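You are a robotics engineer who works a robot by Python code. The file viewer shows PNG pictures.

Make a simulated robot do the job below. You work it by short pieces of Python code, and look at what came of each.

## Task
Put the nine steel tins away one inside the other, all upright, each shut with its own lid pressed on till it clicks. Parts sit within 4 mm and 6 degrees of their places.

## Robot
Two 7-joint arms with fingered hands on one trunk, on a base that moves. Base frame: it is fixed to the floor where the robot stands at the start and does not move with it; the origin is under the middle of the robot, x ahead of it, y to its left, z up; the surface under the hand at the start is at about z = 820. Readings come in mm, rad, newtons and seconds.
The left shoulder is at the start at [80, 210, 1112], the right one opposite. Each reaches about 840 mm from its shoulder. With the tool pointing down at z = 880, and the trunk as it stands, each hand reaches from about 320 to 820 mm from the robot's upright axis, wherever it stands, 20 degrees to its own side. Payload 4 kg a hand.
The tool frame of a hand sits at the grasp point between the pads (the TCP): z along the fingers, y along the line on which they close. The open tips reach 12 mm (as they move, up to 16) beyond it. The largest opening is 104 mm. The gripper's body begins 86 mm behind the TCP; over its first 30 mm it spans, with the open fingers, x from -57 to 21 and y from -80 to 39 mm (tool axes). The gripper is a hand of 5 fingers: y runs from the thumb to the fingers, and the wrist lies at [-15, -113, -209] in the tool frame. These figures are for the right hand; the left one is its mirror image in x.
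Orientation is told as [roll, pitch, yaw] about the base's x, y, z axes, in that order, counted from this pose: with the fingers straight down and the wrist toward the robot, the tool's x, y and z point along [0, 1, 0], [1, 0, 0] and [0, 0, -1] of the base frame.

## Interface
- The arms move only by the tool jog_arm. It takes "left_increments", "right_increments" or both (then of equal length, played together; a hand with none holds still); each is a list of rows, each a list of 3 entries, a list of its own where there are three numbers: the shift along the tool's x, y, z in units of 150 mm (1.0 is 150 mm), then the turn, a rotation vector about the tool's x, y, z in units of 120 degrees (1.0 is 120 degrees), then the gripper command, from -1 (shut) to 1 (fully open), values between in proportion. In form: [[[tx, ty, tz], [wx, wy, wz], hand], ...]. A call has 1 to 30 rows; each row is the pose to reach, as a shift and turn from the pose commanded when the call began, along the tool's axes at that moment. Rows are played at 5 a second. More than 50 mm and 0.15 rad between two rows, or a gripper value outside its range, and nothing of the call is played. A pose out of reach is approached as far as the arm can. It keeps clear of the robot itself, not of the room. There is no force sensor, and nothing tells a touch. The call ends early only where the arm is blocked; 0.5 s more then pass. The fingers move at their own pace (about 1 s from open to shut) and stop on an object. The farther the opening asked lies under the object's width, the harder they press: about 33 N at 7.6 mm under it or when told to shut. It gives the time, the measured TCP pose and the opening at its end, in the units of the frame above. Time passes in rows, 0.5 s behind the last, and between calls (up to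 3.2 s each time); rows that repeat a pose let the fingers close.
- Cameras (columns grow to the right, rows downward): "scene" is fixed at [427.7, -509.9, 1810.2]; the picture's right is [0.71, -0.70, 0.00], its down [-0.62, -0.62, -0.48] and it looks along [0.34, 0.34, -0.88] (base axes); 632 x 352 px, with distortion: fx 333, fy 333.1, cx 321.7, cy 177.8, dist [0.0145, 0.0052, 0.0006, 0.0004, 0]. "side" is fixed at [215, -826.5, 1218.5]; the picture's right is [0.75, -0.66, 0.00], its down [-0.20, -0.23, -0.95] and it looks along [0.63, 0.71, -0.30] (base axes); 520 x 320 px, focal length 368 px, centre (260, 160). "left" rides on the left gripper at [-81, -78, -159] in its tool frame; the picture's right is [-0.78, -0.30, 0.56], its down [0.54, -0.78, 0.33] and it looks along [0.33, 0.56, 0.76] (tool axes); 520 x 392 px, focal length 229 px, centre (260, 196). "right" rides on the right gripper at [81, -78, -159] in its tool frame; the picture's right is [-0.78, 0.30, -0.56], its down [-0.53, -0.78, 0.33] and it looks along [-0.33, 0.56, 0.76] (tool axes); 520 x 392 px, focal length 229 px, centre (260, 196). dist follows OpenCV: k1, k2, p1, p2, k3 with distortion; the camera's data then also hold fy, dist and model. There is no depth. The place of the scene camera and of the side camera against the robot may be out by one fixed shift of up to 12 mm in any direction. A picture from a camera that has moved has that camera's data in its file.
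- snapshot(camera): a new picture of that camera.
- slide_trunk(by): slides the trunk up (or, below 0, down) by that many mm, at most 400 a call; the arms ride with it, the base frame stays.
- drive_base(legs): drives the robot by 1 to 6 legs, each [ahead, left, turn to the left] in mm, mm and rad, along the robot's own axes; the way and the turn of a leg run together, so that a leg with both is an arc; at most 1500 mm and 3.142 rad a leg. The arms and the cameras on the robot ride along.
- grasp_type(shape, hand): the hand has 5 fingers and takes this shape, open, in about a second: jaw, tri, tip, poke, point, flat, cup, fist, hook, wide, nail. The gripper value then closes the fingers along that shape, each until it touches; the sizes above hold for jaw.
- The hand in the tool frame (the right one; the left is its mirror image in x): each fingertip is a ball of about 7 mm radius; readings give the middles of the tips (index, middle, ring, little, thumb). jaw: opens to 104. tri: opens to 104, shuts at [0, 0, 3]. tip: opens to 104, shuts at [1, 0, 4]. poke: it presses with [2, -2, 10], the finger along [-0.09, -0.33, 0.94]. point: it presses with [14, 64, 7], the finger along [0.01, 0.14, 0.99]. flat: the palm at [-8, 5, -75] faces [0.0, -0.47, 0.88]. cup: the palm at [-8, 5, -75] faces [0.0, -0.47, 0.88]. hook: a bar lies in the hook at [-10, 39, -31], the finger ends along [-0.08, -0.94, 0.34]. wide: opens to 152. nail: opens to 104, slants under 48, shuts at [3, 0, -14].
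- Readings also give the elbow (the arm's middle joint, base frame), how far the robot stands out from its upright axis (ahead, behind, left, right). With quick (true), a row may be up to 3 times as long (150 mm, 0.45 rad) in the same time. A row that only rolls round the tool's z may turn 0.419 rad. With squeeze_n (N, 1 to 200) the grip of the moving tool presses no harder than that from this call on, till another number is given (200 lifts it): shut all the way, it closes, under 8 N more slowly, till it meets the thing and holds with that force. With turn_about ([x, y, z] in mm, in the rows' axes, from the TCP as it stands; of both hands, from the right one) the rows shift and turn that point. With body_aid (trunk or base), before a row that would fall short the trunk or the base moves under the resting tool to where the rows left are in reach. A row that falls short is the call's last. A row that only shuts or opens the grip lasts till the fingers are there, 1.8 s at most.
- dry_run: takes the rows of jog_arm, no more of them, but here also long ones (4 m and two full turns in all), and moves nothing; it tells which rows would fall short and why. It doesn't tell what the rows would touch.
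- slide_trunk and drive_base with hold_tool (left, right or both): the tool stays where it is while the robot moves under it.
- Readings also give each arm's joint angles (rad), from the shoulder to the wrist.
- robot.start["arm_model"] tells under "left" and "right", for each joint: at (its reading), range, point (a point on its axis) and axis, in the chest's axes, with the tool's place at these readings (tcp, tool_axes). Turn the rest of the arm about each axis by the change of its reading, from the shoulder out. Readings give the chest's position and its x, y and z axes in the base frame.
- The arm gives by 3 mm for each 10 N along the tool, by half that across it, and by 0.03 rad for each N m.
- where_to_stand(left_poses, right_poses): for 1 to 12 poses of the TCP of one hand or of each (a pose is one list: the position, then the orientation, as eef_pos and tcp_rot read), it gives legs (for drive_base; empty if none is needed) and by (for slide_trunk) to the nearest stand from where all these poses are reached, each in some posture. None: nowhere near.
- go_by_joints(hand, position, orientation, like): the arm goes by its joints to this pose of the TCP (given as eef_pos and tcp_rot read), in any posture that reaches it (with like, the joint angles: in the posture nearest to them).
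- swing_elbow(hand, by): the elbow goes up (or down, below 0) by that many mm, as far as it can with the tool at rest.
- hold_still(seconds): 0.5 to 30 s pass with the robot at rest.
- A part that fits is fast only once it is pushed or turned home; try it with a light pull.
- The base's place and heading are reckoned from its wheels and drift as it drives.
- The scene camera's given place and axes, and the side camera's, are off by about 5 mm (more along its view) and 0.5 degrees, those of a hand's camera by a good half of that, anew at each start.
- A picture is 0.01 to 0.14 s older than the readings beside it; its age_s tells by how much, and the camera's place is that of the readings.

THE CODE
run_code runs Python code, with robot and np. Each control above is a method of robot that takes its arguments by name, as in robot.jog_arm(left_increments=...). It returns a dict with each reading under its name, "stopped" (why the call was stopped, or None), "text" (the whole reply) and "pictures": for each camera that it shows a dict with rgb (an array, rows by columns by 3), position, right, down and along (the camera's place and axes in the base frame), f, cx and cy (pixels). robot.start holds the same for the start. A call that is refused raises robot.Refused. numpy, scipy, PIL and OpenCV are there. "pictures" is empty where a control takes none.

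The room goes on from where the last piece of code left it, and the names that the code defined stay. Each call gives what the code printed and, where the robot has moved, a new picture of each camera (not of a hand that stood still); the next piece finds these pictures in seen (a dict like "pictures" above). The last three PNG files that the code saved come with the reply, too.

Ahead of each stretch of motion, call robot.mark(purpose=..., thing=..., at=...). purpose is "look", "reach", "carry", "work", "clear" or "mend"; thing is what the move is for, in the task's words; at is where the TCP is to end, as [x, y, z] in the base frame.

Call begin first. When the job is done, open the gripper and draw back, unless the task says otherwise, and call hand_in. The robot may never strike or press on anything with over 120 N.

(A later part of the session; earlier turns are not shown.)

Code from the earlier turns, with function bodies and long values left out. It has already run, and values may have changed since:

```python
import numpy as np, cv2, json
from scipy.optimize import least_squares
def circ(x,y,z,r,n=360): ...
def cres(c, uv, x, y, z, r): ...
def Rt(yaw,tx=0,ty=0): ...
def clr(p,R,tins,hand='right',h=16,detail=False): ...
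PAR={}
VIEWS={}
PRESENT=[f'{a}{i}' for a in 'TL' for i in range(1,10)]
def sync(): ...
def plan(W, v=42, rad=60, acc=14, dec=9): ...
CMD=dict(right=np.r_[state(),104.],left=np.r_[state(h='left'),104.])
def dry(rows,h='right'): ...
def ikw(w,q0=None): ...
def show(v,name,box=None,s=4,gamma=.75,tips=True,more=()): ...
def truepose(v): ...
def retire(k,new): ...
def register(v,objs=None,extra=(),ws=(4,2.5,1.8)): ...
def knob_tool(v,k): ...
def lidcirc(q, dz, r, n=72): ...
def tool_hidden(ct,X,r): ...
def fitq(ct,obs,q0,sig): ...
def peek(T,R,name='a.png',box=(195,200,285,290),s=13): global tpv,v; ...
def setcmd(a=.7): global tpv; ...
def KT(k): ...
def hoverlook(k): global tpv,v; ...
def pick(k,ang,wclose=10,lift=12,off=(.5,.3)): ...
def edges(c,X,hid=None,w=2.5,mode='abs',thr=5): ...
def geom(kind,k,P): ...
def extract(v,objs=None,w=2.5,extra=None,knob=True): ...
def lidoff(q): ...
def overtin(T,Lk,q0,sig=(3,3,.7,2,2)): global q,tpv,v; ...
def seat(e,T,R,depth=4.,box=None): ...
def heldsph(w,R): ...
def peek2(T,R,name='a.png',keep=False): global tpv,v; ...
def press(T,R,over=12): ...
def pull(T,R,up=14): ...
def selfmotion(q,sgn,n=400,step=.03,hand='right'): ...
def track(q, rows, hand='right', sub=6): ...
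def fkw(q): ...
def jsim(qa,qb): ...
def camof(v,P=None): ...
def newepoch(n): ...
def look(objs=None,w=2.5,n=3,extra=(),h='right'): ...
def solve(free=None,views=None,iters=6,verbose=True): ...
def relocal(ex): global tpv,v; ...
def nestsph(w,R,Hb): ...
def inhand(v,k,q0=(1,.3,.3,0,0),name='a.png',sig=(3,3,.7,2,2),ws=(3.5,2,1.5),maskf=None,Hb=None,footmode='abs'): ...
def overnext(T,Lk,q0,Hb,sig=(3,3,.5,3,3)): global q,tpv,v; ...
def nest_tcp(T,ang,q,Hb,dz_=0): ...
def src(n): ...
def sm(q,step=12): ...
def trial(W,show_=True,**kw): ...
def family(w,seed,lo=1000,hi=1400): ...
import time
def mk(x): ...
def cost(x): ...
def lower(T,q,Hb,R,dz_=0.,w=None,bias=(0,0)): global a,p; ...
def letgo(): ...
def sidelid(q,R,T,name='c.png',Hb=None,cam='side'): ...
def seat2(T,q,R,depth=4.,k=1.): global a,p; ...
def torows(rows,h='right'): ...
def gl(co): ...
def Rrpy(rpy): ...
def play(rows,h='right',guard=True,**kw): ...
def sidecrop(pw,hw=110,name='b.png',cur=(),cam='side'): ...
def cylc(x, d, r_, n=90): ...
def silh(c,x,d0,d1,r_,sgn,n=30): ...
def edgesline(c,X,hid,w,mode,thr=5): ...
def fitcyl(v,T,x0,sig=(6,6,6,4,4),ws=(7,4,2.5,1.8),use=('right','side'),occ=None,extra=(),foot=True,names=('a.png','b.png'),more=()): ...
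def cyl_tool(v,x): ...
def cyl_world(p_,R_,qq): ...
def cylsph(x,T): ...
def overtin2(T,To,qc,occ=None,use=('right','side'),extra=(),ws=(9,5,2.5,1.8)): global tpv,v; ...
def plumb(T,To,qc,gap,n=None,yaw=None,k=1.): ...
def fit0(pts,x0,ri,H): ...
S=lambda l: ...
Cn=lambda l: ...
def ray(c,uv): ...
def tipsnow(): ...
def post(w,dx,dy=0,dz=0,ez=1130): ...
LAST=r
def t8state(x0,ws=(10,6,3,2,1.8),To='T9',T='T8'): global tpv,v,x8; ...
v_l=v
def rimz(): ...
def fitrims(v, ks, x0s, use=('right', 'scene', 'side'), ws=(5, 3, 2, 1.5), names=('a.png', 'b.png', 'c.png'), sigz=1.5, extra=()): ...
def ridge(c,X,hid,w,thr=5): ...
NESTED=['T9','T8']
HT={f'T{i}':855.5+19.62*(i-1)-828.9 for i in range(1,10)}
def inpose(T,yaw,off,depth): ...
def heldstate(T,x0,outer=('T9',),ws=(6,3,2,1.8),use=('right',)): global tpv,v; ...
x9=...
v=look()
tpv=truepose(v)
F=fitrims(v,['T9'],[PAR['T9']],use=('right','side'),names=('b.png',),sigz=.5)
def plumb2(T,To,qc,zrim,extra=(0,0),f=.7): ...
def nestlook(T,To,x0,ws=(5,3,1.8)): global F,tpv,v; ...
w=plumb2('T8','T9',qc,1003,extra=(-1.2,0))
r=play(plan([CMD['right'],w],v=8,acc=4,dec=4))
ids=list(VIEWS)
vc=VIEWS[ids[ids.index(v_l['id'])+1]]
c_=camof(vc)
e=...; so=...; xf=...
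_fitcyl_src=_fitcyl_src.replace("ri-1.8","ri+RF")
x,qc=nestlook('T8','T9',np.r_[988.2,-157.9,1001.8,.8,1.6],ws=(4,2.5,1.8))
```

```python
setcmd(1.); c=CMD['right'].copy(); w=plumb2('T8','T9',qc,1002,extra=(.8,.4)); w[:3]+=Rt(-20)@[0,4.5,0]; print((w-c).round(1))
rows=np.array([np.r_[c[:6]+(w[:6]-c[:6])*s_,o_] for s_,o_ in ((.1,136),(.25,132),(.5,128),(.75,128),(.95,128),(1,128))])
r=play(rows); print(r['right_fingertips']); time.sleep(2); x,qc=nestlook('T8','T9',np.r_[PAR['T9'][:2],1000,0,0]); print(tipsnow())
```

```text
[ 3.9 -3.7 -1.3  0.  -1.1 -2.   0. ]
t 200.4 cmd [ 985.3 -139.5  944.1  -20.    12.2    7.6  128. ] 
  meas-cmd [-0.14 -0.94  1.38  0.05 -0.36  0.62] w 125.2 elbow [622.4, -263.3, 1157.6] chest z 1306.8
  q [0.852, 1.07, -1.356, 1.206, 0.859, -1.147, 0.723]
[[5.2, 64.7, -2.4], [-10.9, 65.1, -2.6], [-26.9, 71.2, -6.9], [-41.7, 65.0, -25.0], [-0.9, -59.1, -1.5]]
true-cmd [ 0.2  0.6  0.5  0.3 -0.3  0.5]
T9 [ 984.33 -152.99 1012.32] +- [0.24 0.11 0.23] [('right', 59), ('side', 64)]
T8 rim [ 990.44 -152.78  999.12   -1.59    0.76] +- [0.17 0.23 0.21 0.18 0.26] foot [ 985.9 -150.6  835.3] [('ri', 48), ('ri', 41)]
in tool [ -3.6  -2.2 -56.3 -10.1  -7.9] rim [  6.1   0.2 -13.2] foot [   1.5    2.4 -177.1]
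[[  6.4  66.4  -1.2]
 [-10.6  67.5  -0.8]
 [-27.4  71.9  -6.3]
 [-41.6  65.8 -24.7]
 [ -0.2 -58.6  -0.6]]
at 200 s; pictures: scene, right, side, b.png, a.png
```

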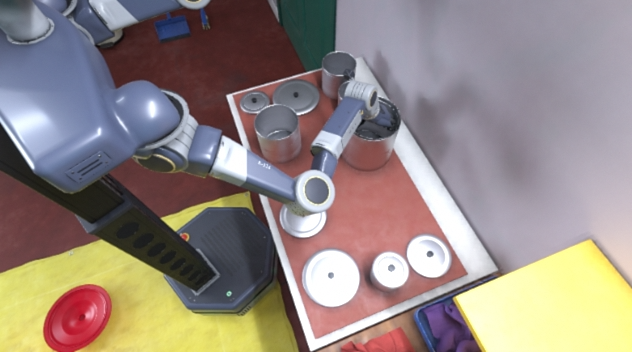

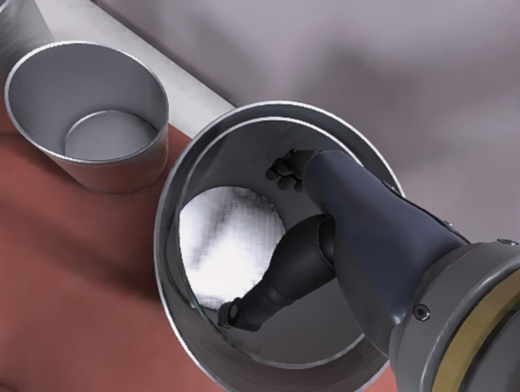

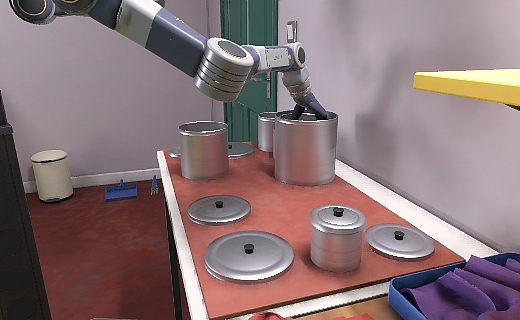

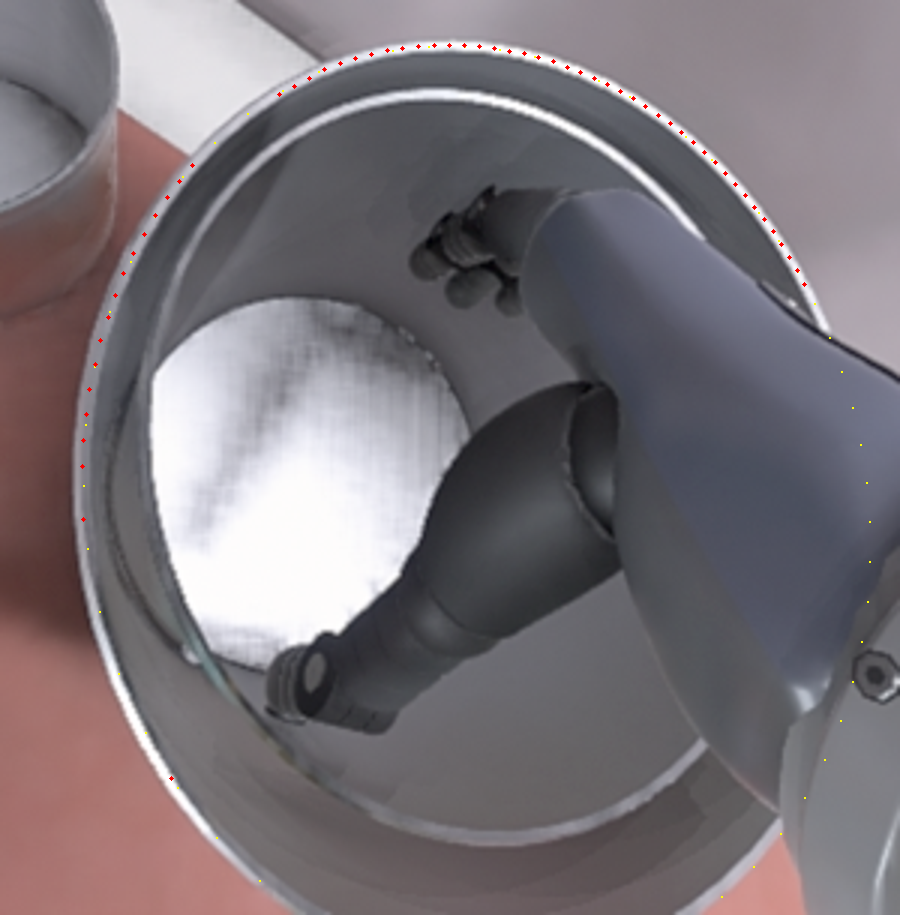

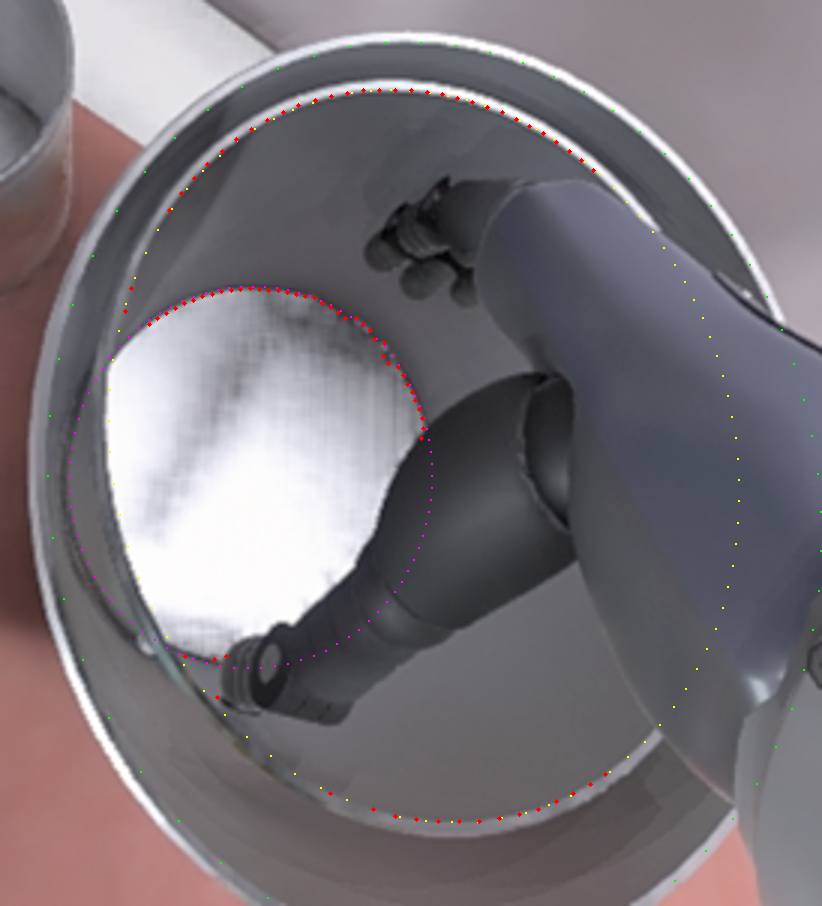

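```python
PAR['T9'][:2]=F['T9'][:2]; sync(); setcmd(1.); c=CMD['right'].copy()
rows=np.array([np.r_[c[:3]+np.array([0,-1.2,1.5])*s_,c[3:6],o_] for s_,o_ in ((.2,122),(.4,116),(.6,108),(.8,98),(1,86),(1,86))])
r=play(rows); print(r['right_fingertips']); time.sleep(2); x,qc=nestlook('T8','T9',np.r_[PAR['T9'][:2]+[1,2],996,0,0]); print(tipsnow())
```

```text
t 204.0 cmd [ 985.5 -140.   946.1  -20.    12.2    7.6   86. ] 
  meas-cmd [-0.11 -1.77  0.85  0.04 -0.54  0.34] w 88.1 elbow [621.2, -260.8, 1157.4] chest z 1306.8
  q [0.853, 1.073, -1.354, 1.21, 0.855, -1.15, 0.723]
[[6.0, 51.0, 4.8], [-10.8, 50.6, 4.5], [-28.4, 50.6, 0.0], [-43.3, 49.6, -15.0], [-0.5, -49.5, 3.0]]
true-cmd [ 0.6 -0.3  0.9  0.1 -0.5  0.3]
T9 [ 983.87 -152.79 1012.55] +- [0.17 0.11 0.21] [('right', 72), ('side', 70)]
T8 rim [ 988.03 -151.18  996.17    0.6    -0.49] +- [0.18 0.21 0.22 0.17 0.22] foot [ 989.7 -152.6  832.2] [('ri', 57), ('ri', 43)]
in tool [ -2.6  -4.7 -50.1 -12.4  -8.1] rim [  4.2   1.6 -16.4] foot [   5.9    0.2 -180.3]
[[  5.9  52.2   5.5]
 [-10.7  50.9   5.4]
 [-27.6  52.3   0.7]
 [-43.4  50.7 -13.6]
 [  0.4 -48.6   4. ]]
at 204 s; pictures: scene, right, side, b.png, a.png
```

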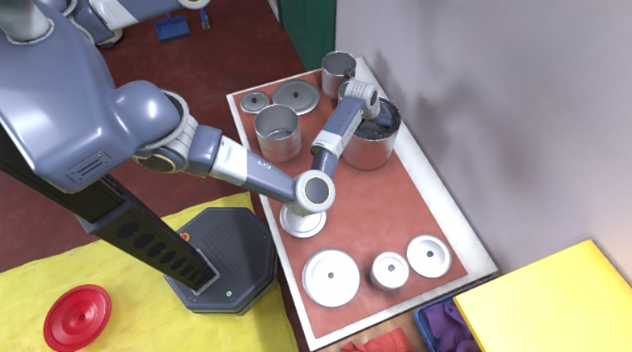

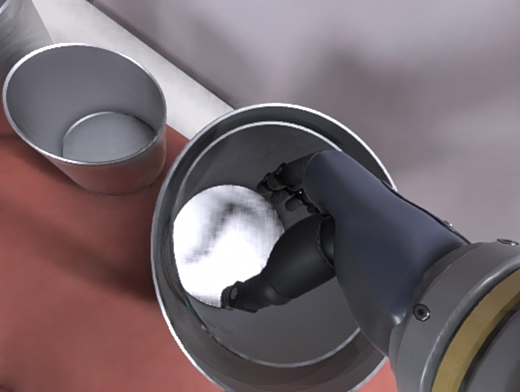

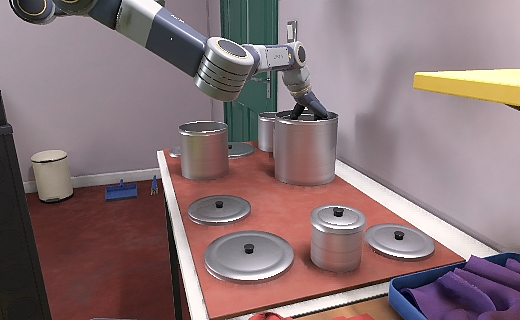

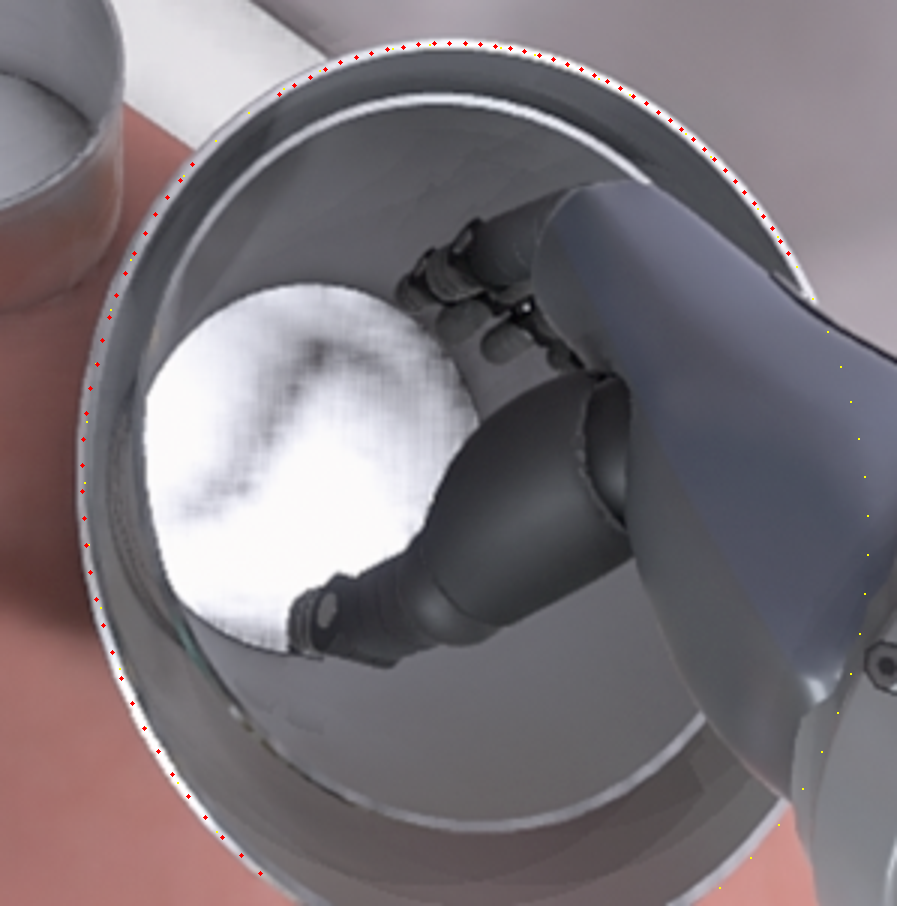

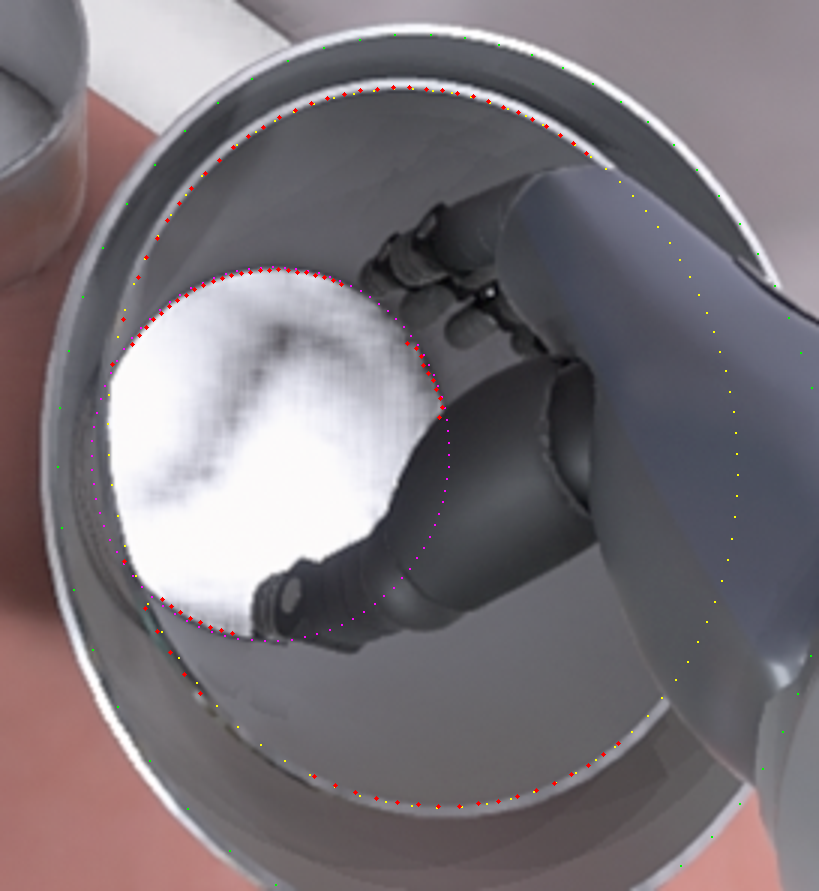

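```python
F=fitrims(v,['T9','T8'],[[*F['T9'][:2],1012.4],[988.3,-151.5,996.1]],use=('right','side'),names=('a.png',),sigz=.3); d8=F['T8']-F['T9']; print(d8.round(2),np.degrees(np.arctan2(d8[1],d8[0])))
```

```text
T9 [ 983.87 -152.79 1012.53] +- [0.16 0.11 0.19] [('right', 72), ('side', 70)]
T8 [ 988.84 -152.32  996.13] +- [0.1  0.15 0.16] [('right', 70), ('side', 14)]
[  4.96   0.47 -16.4 ] 5.425802039020906
at 204 s; pictures: a.png
```

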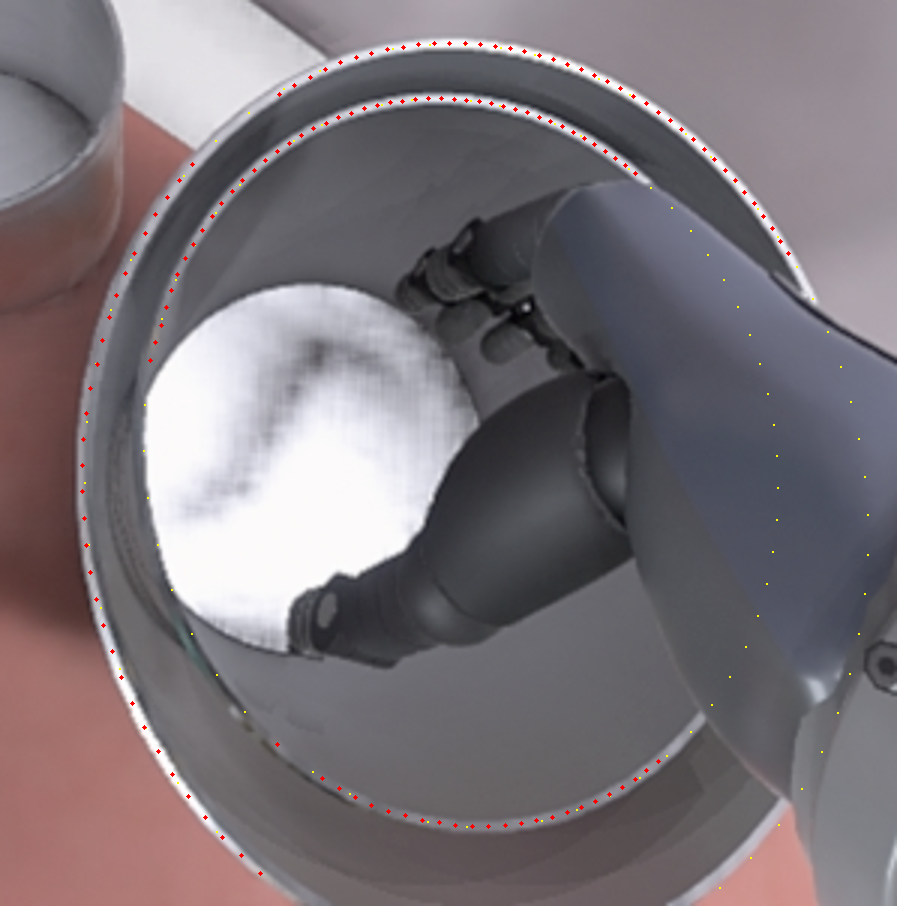

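```python
PAR['T9'][:2]=F['T9'][:2]; PAR['T8'][:3]=F['T8']; sync(); setcmd(1.); c=CMD['right'].copy()
ang=(5,12,0); yv=Rt(5)[:,1]; z_=PAR['T8'][2]-66
w1=np.r_[PAR['T8'][:2]-15*yv[:2],z_,ang,86]; w2=np.r_[PAR['T9'][:2]-21*yv[:2],z_,ang,86]
w0=np.r_[PAR['T8'][:2]-10*yv[:2]+[0,4],(c[2]+z_)/2,-5,12,3,86]
rows=np.r_[plan([c,w0,w1],v=25,rad=5,acc=10,dec=10),[w1+(w2-w1)*s_ for s_ in (.3,.55,.8,1)]]
robot.mark(purpose='mend',thing='centre open tin 8 in tin 9 (counted from the smallest)',at=w2[:3].round().tolist())
r=play(rows); print(r['right_fingertips'])
def rims(ks=None,use=('right','side')):
    global v,tpv,F
    ks=ks or NESTED; v=look(); register(v,[k for k in PRESENT if k not in NESTED],extra=[(np.r_[PAR['T9'][:2],z_],92) for z_ in (860,900,940)]); tpv=truepose(v); print('true-cmd',(tpv-CMD['right'][:6]).round(1),{k[0]+k[1]:len(o[0]) for k,o in v['obs'].items()})
    F=fitrims(v,ks,[PAR[k] for k in ks],use=use,names=('a.png',),sigz=.4,ws=(7,4,2.5,1.5))
    for a_,b_ in zip(ks[:-1],ks[1:]): print(b_,'-',a_,(F[b_]-F[a_]).round(2))
PAR['T8'][:2]=PAR['T9'][:2]+[2,0]; rims()
```

```text
t 206.9 cmd [ 963.  -154.6  930.1    5.    12.     0.    86. ] 
  meas-cmd [ 0.65 -2.48 -0.13 -0.02 -0.43  0.  ] w 87.4 elbow [609.2, -272.8, 1156.6] chest z 1307.3
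  q [0.911, 1.082, -1.424, 1.213, 0.976, -1.089, 0.204]
[[6.8, 49.9, 3.7], [-10.8, 50.6, 4.5], [-28.4, 50.6, 0.0], [-43.3, 49.6, -15.0], [-0.5, -49.5, 3.0]]
true-cmd [ 1.7 -0.5  0.2  0.2 -0.5 -0.1] {'rimT5': 42, 'rimoT5': 21}
T9 [ 983.87 -153.15 1012.56] +- [0.21 0.13 0.18] [('right', 73), ('side', 70)]
T8 [ 983.49 -152.8   996.19] +- [0.13 0.13 0.15] [('right', 85), ('side', 12)]
T8 - T9 [ -0.37   0.35 -16.37]
at 207 s; pictures: scene, right, side, a.png
```

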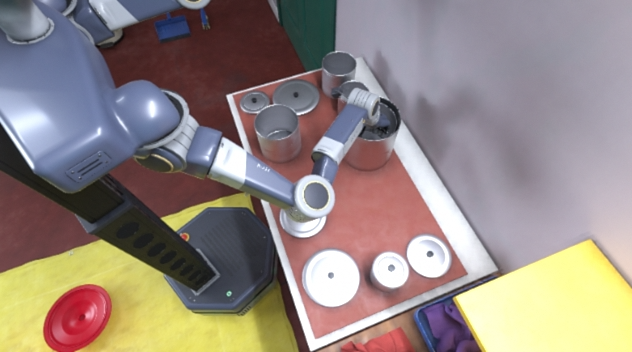

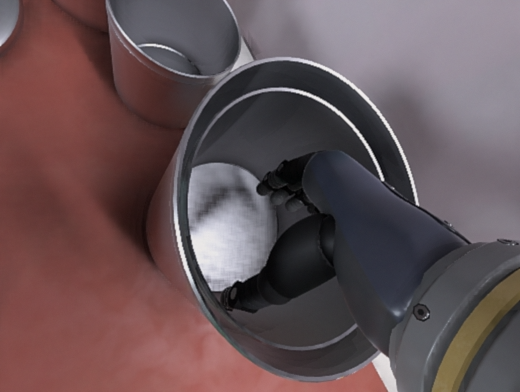

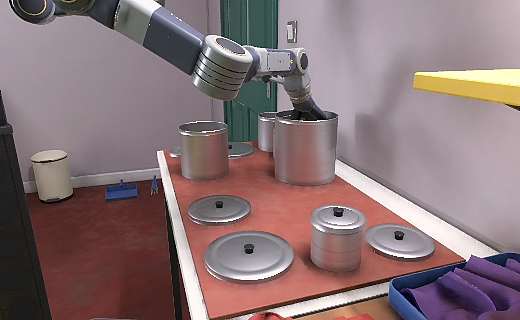

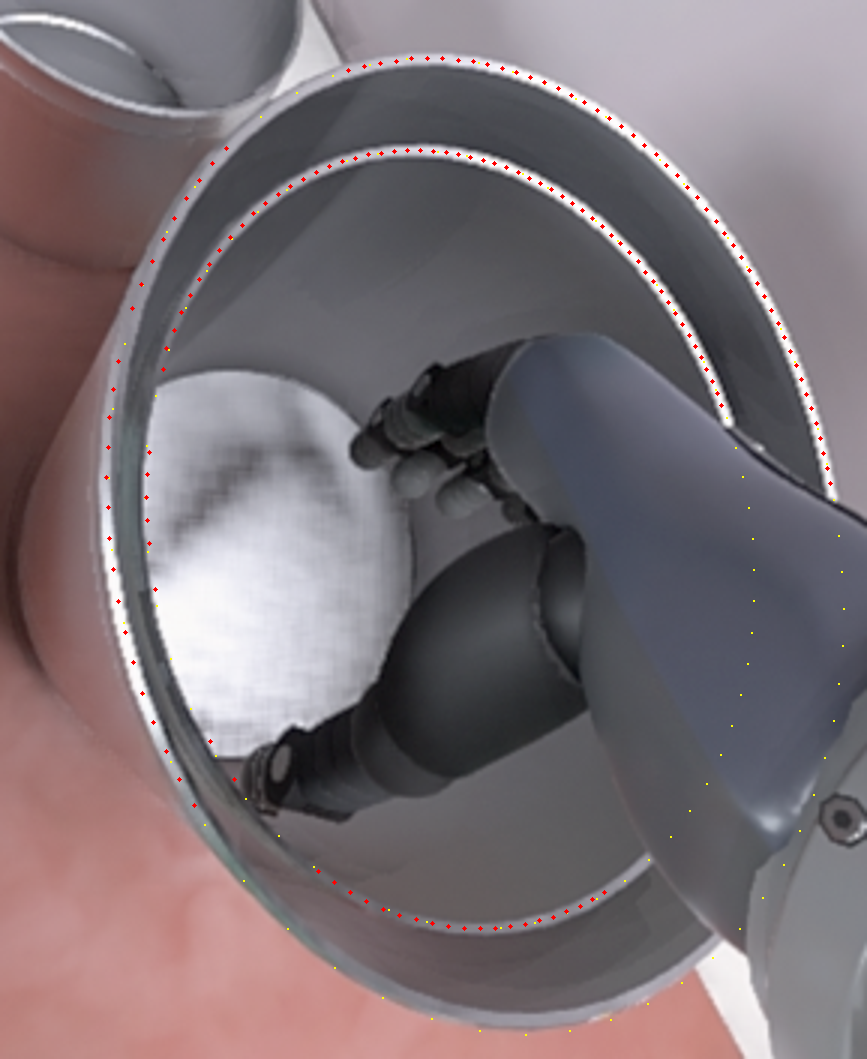

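```python
PAR['T9'][:2]=F['T9'][:2]; PAR['T8'][:3]=F['T8']; sync(); setcmd(1.); c=CMD['right'].copy(); c[6]=60
ang=(22,14,7); p=inpose('T7',22,(-13,10),54); pc=inpose('T8',5,(-8,11),40)
W=[c,[*pc,5,12,1,60],[*pc[:2],1015,6,12,2,60],[950,-115,1050,8,13,4,60],[p[0]+25,p[1]-30,1025,20,14,7,60],[*p[:2],990,*ang,60],[*p,*ang,60]]
rows=plan(W,v=34,rad=22,acc=10,dec=7); q_now=np.array(LAST['right_joint angles'])
print(np.c_[track(q_now,rows),[clr(w[:3],Rt(*w[3:6]),['T9'],h=30) for w in rows]].round(2)); dry(rows)
```

```text
[[ 966.04 -153.25  935.43    5.      0.89    1.09   -1.42    1.2     0.99   -1.11    0.21 1164.92  -74.9 ]
 [ 969.39 -148.95  949.98    5.04    0.88    1.12   -1.4     1.21    1.01   -1.13    0.22 1171.07  -72.5 ]
 [ 971.8  -145.84  975.12    5.32    0.87    1.16   -1.37    1.23    1.04   -1.18    0.23 1181.7   -55.9 ]
 [ 970.57 -144.01 1008.23    5.97    0.88    1.21   -1.33    1.26    1.09   -1.25    0.23 1195.69  -22.9 ]
 [ 959.19 -127.96 1035.26    7.16    0.88    1.25   -1.3     1.33    1.13   -1.32    0.26 1204.92    3.6 ]
 [ 939.49 -104.5  1047.85    8.81    0.9     1.25   -1.3     1.43    1.15   -1.36    0.32 1205.76   15.7 ]
 [ 915.79  -80.49 1044.51   10.64    0.92    1.22   -1.32    1.55    1.13   -1.38    0.38 1198.43   12.2 ]
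 [ 892.06  -56.55 1040.7    12.47    0.93    1.2    -1.35    1.65    1.11   -1.4     0.44 1191.35   21.5 ]
 [ 868.32  -32.61 1036.88   14.3     0.94    1.17   -1.38    1.75    1.09   -1.41    0.5  1184.68   50.5 ]
 [ 844.59   -8.68 1033.07   16.12    0.93    1.15   -1.41    1.83    1.06   -1.42    0.56 1178.35   69.2 ]
 [ 820.86   15.26 1029.26   17.95    0.91    1.12   -1.44    1.91    1.03   -1.44    0.62 1172.27   93.3 ]
 [ 797.63   39.05 1023.21   19.75    0.89    1.09   -1.48    1.98    0.99   -1.45    0.69 1165.38  120.9 ]
 [ 779.4    59.93 1004.09   21.19    0.86    1.04   -1.55    2.01    0.91   -1.42    0.74 1153.53  142.9 ]
 [ 769.78   71.48  976.83   21.96    0.87    0.98   -1.64    2.      0.82   -1.37    0.76 1140.26  151.2 ]
 [ 769.31   72.04  951.95   22.      0.89    0.94   -1.71    1.97    0.76   -1.31    0.74 1131.15  149.  ]
 [ 769.31   72.04  934.01   22.      0.91    0.91   -1.76    1.94    0.72   -1.27    0.73 1125.23  148.7 ]
 [ 769.31   72.04  923.04   22.      0.92    0.9    -1.79    1.92    0.7    -1.24    0.73 1121.81  148.7 ]
 [ 769.31   72.04  919.01   22.      0.92    0.89   -1.8     1.91    0.7    -1.23    0.72 1120.59  148.7 ]]
every row is in reach
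right fingertips at the last pose, as now bent (base frame): [[810.0, 96.0, 902.0], [816.0, 80.0, 900.0], [824.0, 65.0, 901.0], [832.0, 50.0, 914.0], [723.0, 53.0, 925.0]]
at 207 s; pictures: scene, side
```

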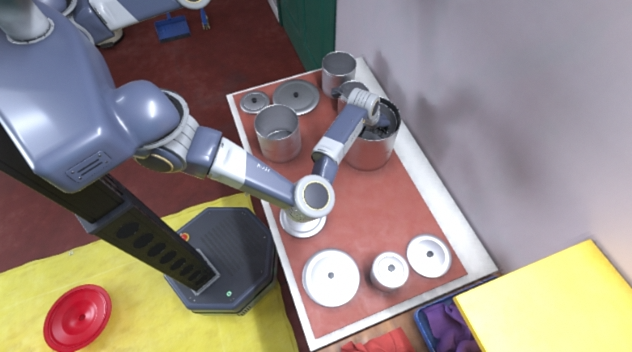

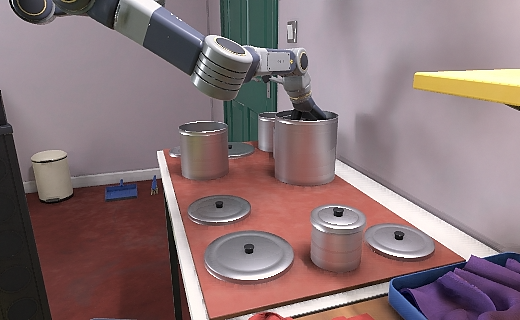

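```python
W=[c,[*pc,5,12,1,60],[*pc[:2],1035,6,12,2,60],[952,-118,1062,8,13,4,60],[p[0]+20,p[1]-24,1032,20,14,7,60],[*p[:2],1000,*ang,60],[*p,*ang,60]]
rows=plan(W,v=34,rad=20,acc=10,dec=7)
robot.mark(purpose='reach',thing='tin 7 (counted from the smallest), to hold it from inside',at=p.round().tolist())
r=play(rows); print(r['right_fingertips'])
v=look(); register(v); tpv=truepose(v); print('true-cmd',(tpv-CMD['right'][:6]).round(1),{k[0]+k[1]:len(o[0]) for k,o in v['obs'].items()},(Rt(22).T@(PAR['T7'][:3]-tpv[:3])).round(1)); show(v,'a.png',None,2)
```

```text
t 211.0 cmd [769.3  72.  919.   22.   14.    7.   60. ] 
  meas-cmd [-1.41 -0.84 -2.21 -0.2  -0.33 -0.2 ] w 60.2 elbow [591.4, -257.4, 1122.9] chest z 1307.0
  q [0.935, 0.906, -1.827, 1.916, 0.682, -1.208, 0.744]
[[6.1, 37.0, 3.4], [-10.2, 36.8, 3.7], [-28.5, 36.6, -0.1], [-41.5, 36.2, -10.8], [0.0, -38.7, 2.9]]
true-cmd [-2.1 -1.1 -1.2  0.  -0.3 -0.3] {'rimT5': 84, 'rimoT5': 11, 'rimT6': 65, 'rimT7': 31, 'rimoT7': 38, 'lidL5': 88, 'knobL5': 14, 'lidL9': 72, 'knobL9': 14} [-12.8  12.4 -55.2]
at 211 s; pictures: scene, right, side, a.png
```

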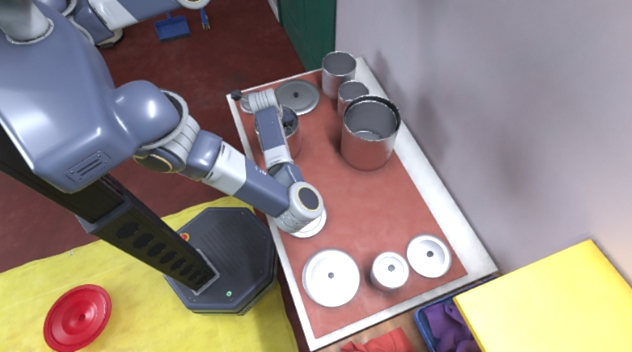

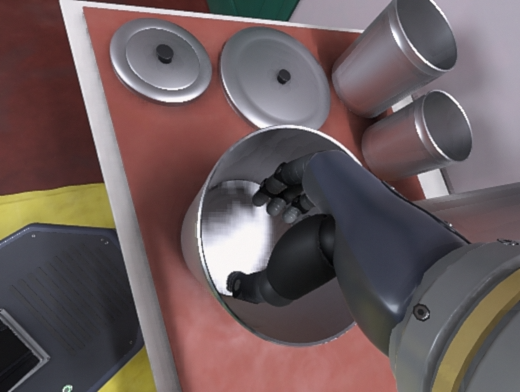

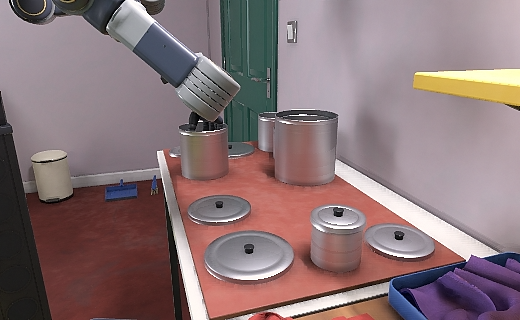

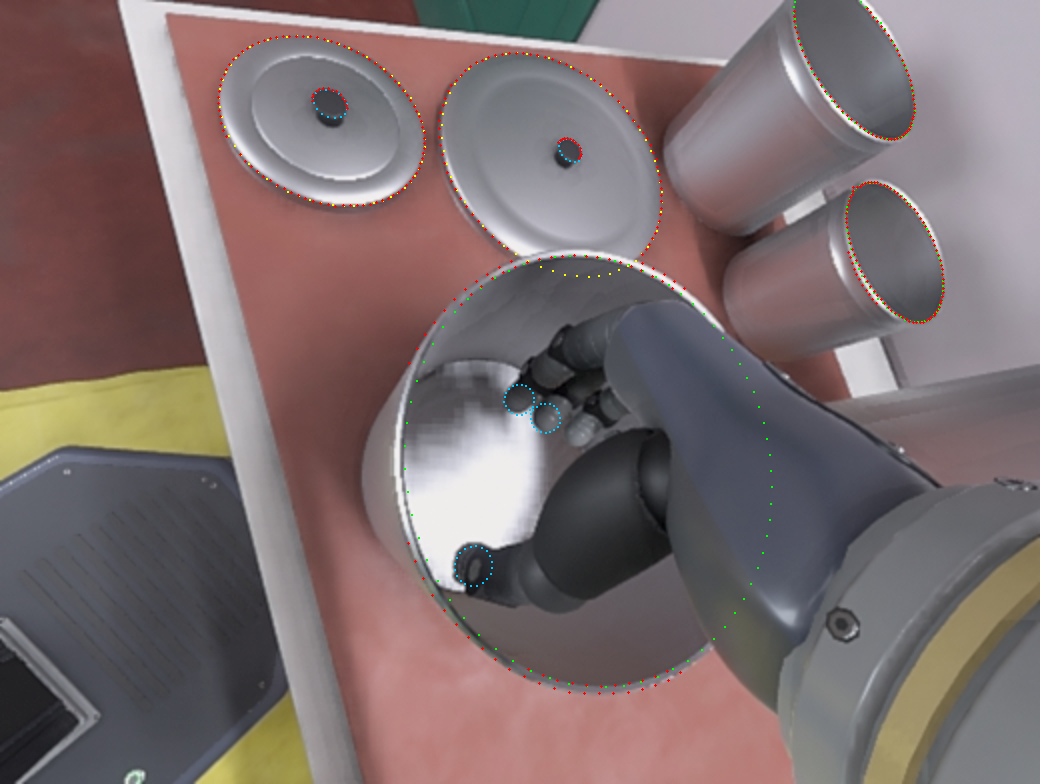

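```python
def ingrip(T,w1,w2,lift=14,shift=(0,0)):
    global x,qc
    setcmd(1.); c=CMD['right'].copy(); c[:3]+=Rt(c[3])@[*shift,0]
    r=play(np.array([[*c[:6],w1],[*c[:6],w2]])); print(r['right_fingertips'])
    robot.mark(purpose='carry',thing=f'open tin {T[1]} into tin {int(T[1])+1} (counted from the smallest)',at=[*c[:2].round().tolist(),round(c[2]+lift)])
    r=play(np.array([[*c[:2],c[2]+lift*s_,*c[3:6],w2] for s_ in (.15,.45,.8,1)])); print(r['right_fingertips']); time.sleep(1.5)
    PRESENT.remove(T); retire(T,T+'old')
    x=heldlook(T,np.r_[PAR[T][:2],PAR[T][2]+lift,0,0])
def heldlook(T,x0,ws=(9,5,3,1.8),use=('right','side'),more=(),occ=None,outside=True):
    global v,tpv,qc
    v=look(); register(v,extra=cylsph(x0,T)); tpv=truepose(v); print('true-cmd',(tpv-CMD['right'][:6]).round(1),{k[0]+k[1]:len(o[0]) for k,o in v['obs'].items()})
    x=fitcyl(v,T,x0,sig=(8,8,6,4,4),ws=ws,use=use,more=more,occ=occ,outside=outside); qc=cyl_tool(v,x); print('in tool',qc.round(1)); return x
ingrip('T7',90,108,shift=(0,1))
```

```text
t 213.4 cmd [768.1  71.3 917.8  22.   14.    7.  108. ] 
  meas-cmd [ 1.11 -0.04 -0.87 -0.27  0.02  0.19] w 99.3 elbow [591.4, -257.4, 1122.9] chest z 1307.0
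  q [0.934, 0.908, -1.82, 1.908, 0.698, -1.206, 0.737]
[[6.0, 56.9, 3.7], [-10.6, 58.8, 3.1], [-28.2, 61.1, -0.8], [-44.4, 58.8, -20.3], [1.0, -44.8, 5.5]]
t 214.8 cmd [768.1  71.3 931.8  22.   14.    7.  108. ] 
  meas-cmd [ 2.21  1.06 -2.37 -0.12 -0.5   0.2 ] w 101.0 elbow [596.4, -258.6, 1125.6] chest z 1306.9
  q [0.925, 0.922, -1.791, 1.937, 0.714, -1.237, 0.744]
[[6.0, 56.9, 3.7], [-11.2, 62.1, 2.1], [-28.2, 61.1, -0.8], [-44.4, 58.8, -20.3], [-0.9, -43.3, 6.5]]
true-cmd [ 0.5  0.8 -2.3  0.1 -0.5  0. ] {'rimT5': 83, 'rimT6': 76, 'lidL5': 88, 'knobL5': 14, 'lidL9': 70, 'knobL9': 14}
T7 rim [784.38  64.97 985.22   1.1    1.42] +- [0.15 0.16 0.23 0.12 0.13] foot [787.1  68.6 841. ] [('ri', 67), ('ri', 16), ('ri', 33), ('ri', 23), ('ri', 30), ('si', 73), ('si', 40), ('si', 30), ('si', 20)]
in tool [ -5.6  -1.6 -58.1 -15.   -6. ]
at 219 s; pictures: scene, right, side, a.png, b.png
```

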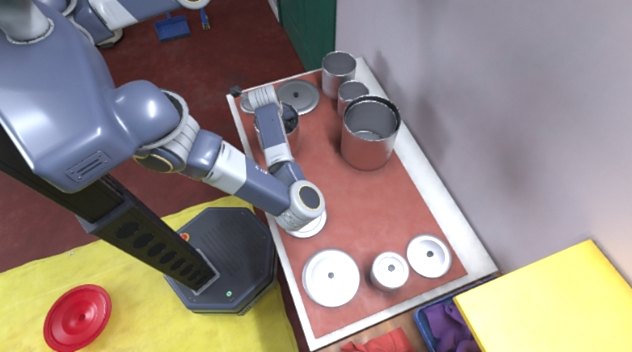

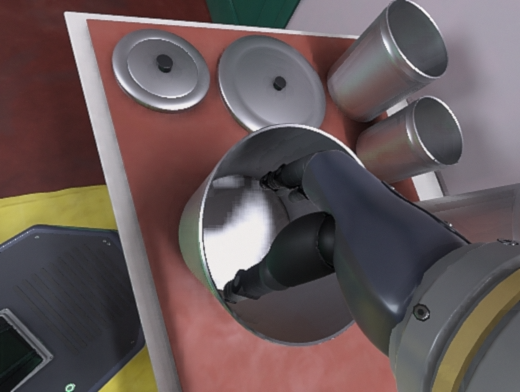

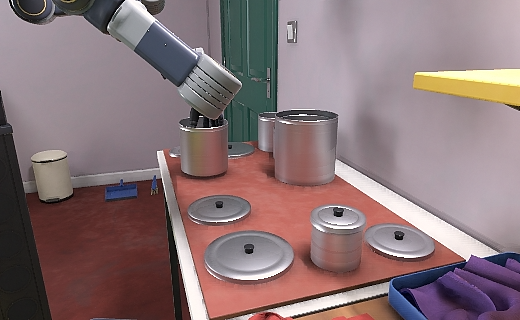

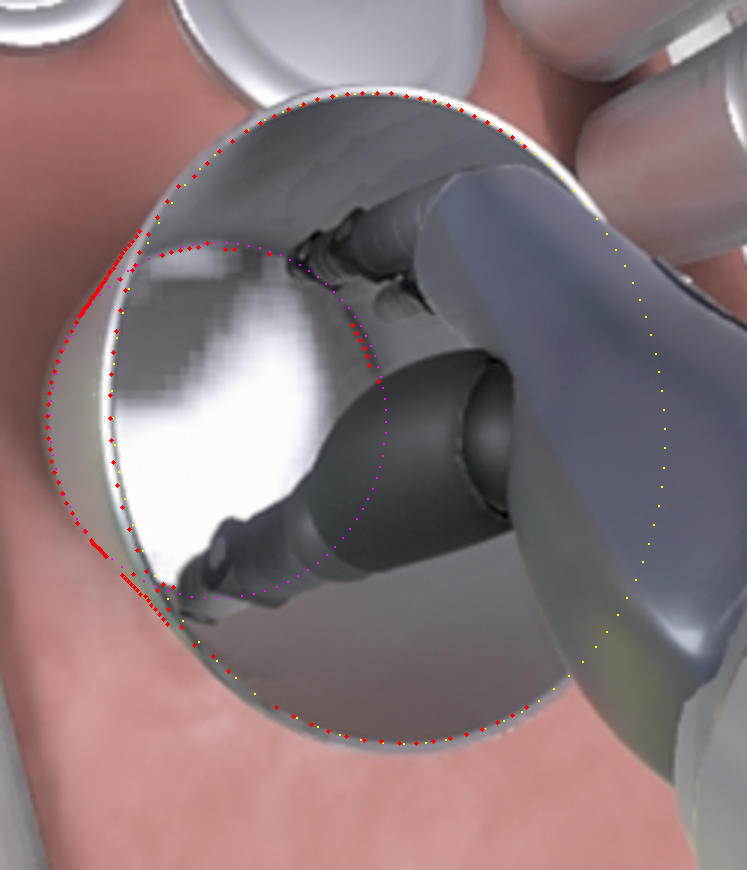

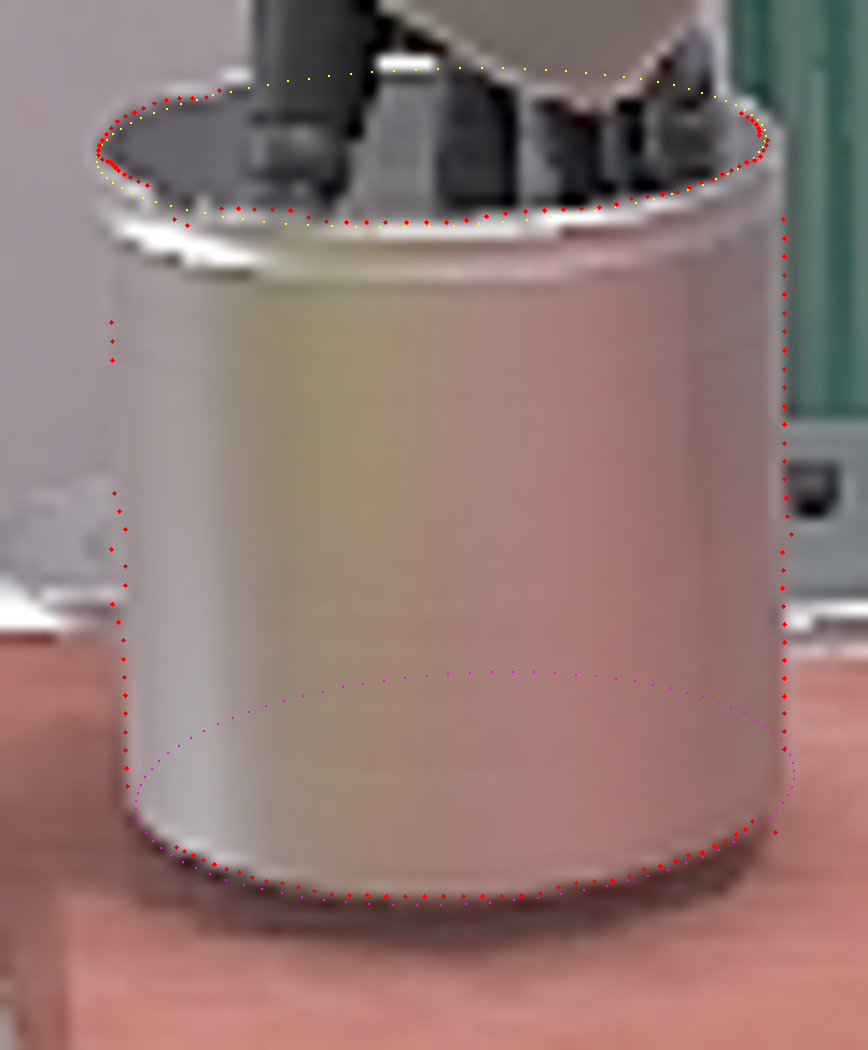

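```python
import inspect
import dis
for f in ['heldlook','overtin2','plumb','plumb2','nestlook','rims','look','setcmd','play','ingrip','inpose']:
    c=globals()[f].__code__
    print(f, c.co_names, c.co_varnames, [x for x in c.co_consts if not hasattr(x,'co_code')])
from PIL import Image
print(seen.keys())
for k in ['right','side','scene']:
    im=Image.fromarray(seen[k]['rgb']); im=im.resize((im.width*2,im.height*2),Image.BICUBIC); im.save(f'{k}.png')
```

```text
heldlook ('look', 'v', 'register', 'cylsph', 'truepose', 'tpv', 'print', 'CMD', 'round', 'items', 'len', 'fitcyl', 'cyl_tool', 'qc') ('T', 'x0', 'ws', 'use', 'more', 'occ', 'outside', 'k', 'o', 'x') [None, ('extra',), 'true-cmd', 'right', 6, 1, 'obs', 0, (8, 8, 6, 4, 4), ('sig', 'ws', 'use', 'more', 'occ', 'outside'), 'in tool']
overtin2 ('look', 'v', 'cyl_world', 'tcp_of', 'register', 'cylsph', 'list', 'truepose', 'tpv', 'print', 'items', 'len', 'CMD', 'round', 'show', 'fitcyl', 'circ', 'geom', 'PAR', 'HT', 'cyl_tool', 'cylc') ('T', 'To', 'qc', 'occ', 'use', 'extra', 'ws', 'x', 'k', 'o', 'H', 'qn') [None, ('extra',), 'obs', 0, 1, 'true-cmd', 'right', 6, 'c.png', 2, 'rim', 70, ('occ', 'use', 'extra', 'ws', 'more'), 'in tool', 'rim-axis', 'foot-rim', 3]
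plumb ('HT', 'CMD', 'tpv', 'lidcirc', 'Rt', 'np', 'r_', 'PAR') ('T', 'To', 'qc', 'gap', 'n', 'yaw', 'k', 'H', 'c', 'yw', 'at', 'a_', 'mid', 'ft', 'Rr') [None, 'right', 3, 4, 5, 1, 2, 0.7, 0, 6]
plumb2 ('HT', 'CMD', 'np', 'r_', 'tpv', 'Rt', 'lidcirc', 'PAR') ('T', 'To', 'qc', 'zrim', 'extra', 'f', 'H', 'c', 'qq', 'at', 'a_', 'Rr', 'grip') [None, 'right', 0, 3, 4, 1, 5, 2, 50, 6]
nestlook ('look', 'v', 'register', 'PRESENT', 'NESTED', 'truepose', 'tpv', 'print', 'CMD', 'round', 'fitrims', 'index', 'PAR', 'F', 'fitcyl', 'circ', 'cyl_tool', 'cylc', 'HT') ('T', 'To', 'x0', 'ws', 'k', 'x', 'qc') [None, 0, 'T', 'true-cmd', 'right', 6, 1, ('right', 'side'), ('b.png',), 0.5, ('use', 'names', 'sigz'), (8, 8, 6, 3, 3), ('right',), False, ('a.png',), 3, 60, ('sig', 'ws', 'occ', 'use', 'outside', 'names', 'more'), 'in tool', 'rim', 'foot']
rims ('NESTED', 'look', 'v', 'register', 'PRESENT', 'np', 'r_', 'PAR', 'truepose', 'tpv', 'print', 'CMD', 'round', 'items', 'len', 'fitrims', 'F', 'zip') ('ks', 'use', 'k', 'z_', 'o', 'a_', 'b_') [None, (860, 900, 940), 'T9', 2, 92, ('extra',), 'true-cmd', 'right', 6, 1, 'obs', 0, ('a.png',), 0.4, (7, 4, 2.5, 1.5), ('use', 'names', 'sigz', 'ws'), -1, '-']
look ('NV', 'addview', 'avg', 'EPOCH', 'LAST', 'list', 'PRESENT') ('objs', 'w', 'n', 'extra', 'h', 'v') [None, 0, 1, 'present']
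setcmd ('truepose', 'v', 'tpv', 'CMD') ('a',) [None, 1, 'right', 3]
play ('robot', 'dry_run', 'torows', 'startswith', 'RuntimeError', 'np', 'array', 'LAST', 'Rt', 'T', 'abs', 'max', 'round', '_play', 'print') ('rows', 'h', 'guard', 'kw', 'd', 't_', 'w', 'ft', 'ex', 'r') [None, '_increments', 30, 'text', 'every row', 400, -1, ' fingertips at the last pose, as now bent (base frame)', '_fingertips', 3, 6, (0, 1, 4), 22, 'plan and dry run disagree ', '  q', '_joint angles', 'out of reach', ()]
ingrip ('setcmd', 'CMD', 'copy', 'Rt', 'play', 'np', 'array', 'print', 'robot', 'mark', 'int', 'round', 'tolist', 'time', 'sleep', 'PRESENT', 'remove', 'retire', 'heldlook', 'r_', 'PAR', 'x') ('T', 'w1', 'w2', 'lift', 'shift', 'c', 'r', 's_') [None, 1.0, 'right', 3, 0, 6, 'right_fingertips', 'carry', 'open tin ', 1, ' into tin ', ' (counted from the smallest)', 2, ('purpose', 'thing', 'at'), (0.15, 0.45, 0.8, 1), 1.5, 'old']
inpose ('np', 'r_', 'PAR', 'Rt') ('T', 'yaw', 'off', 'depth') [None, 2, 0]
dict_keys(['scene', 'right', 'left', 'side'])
at 219 s; pictures: right.png, side.png, scene.png
```

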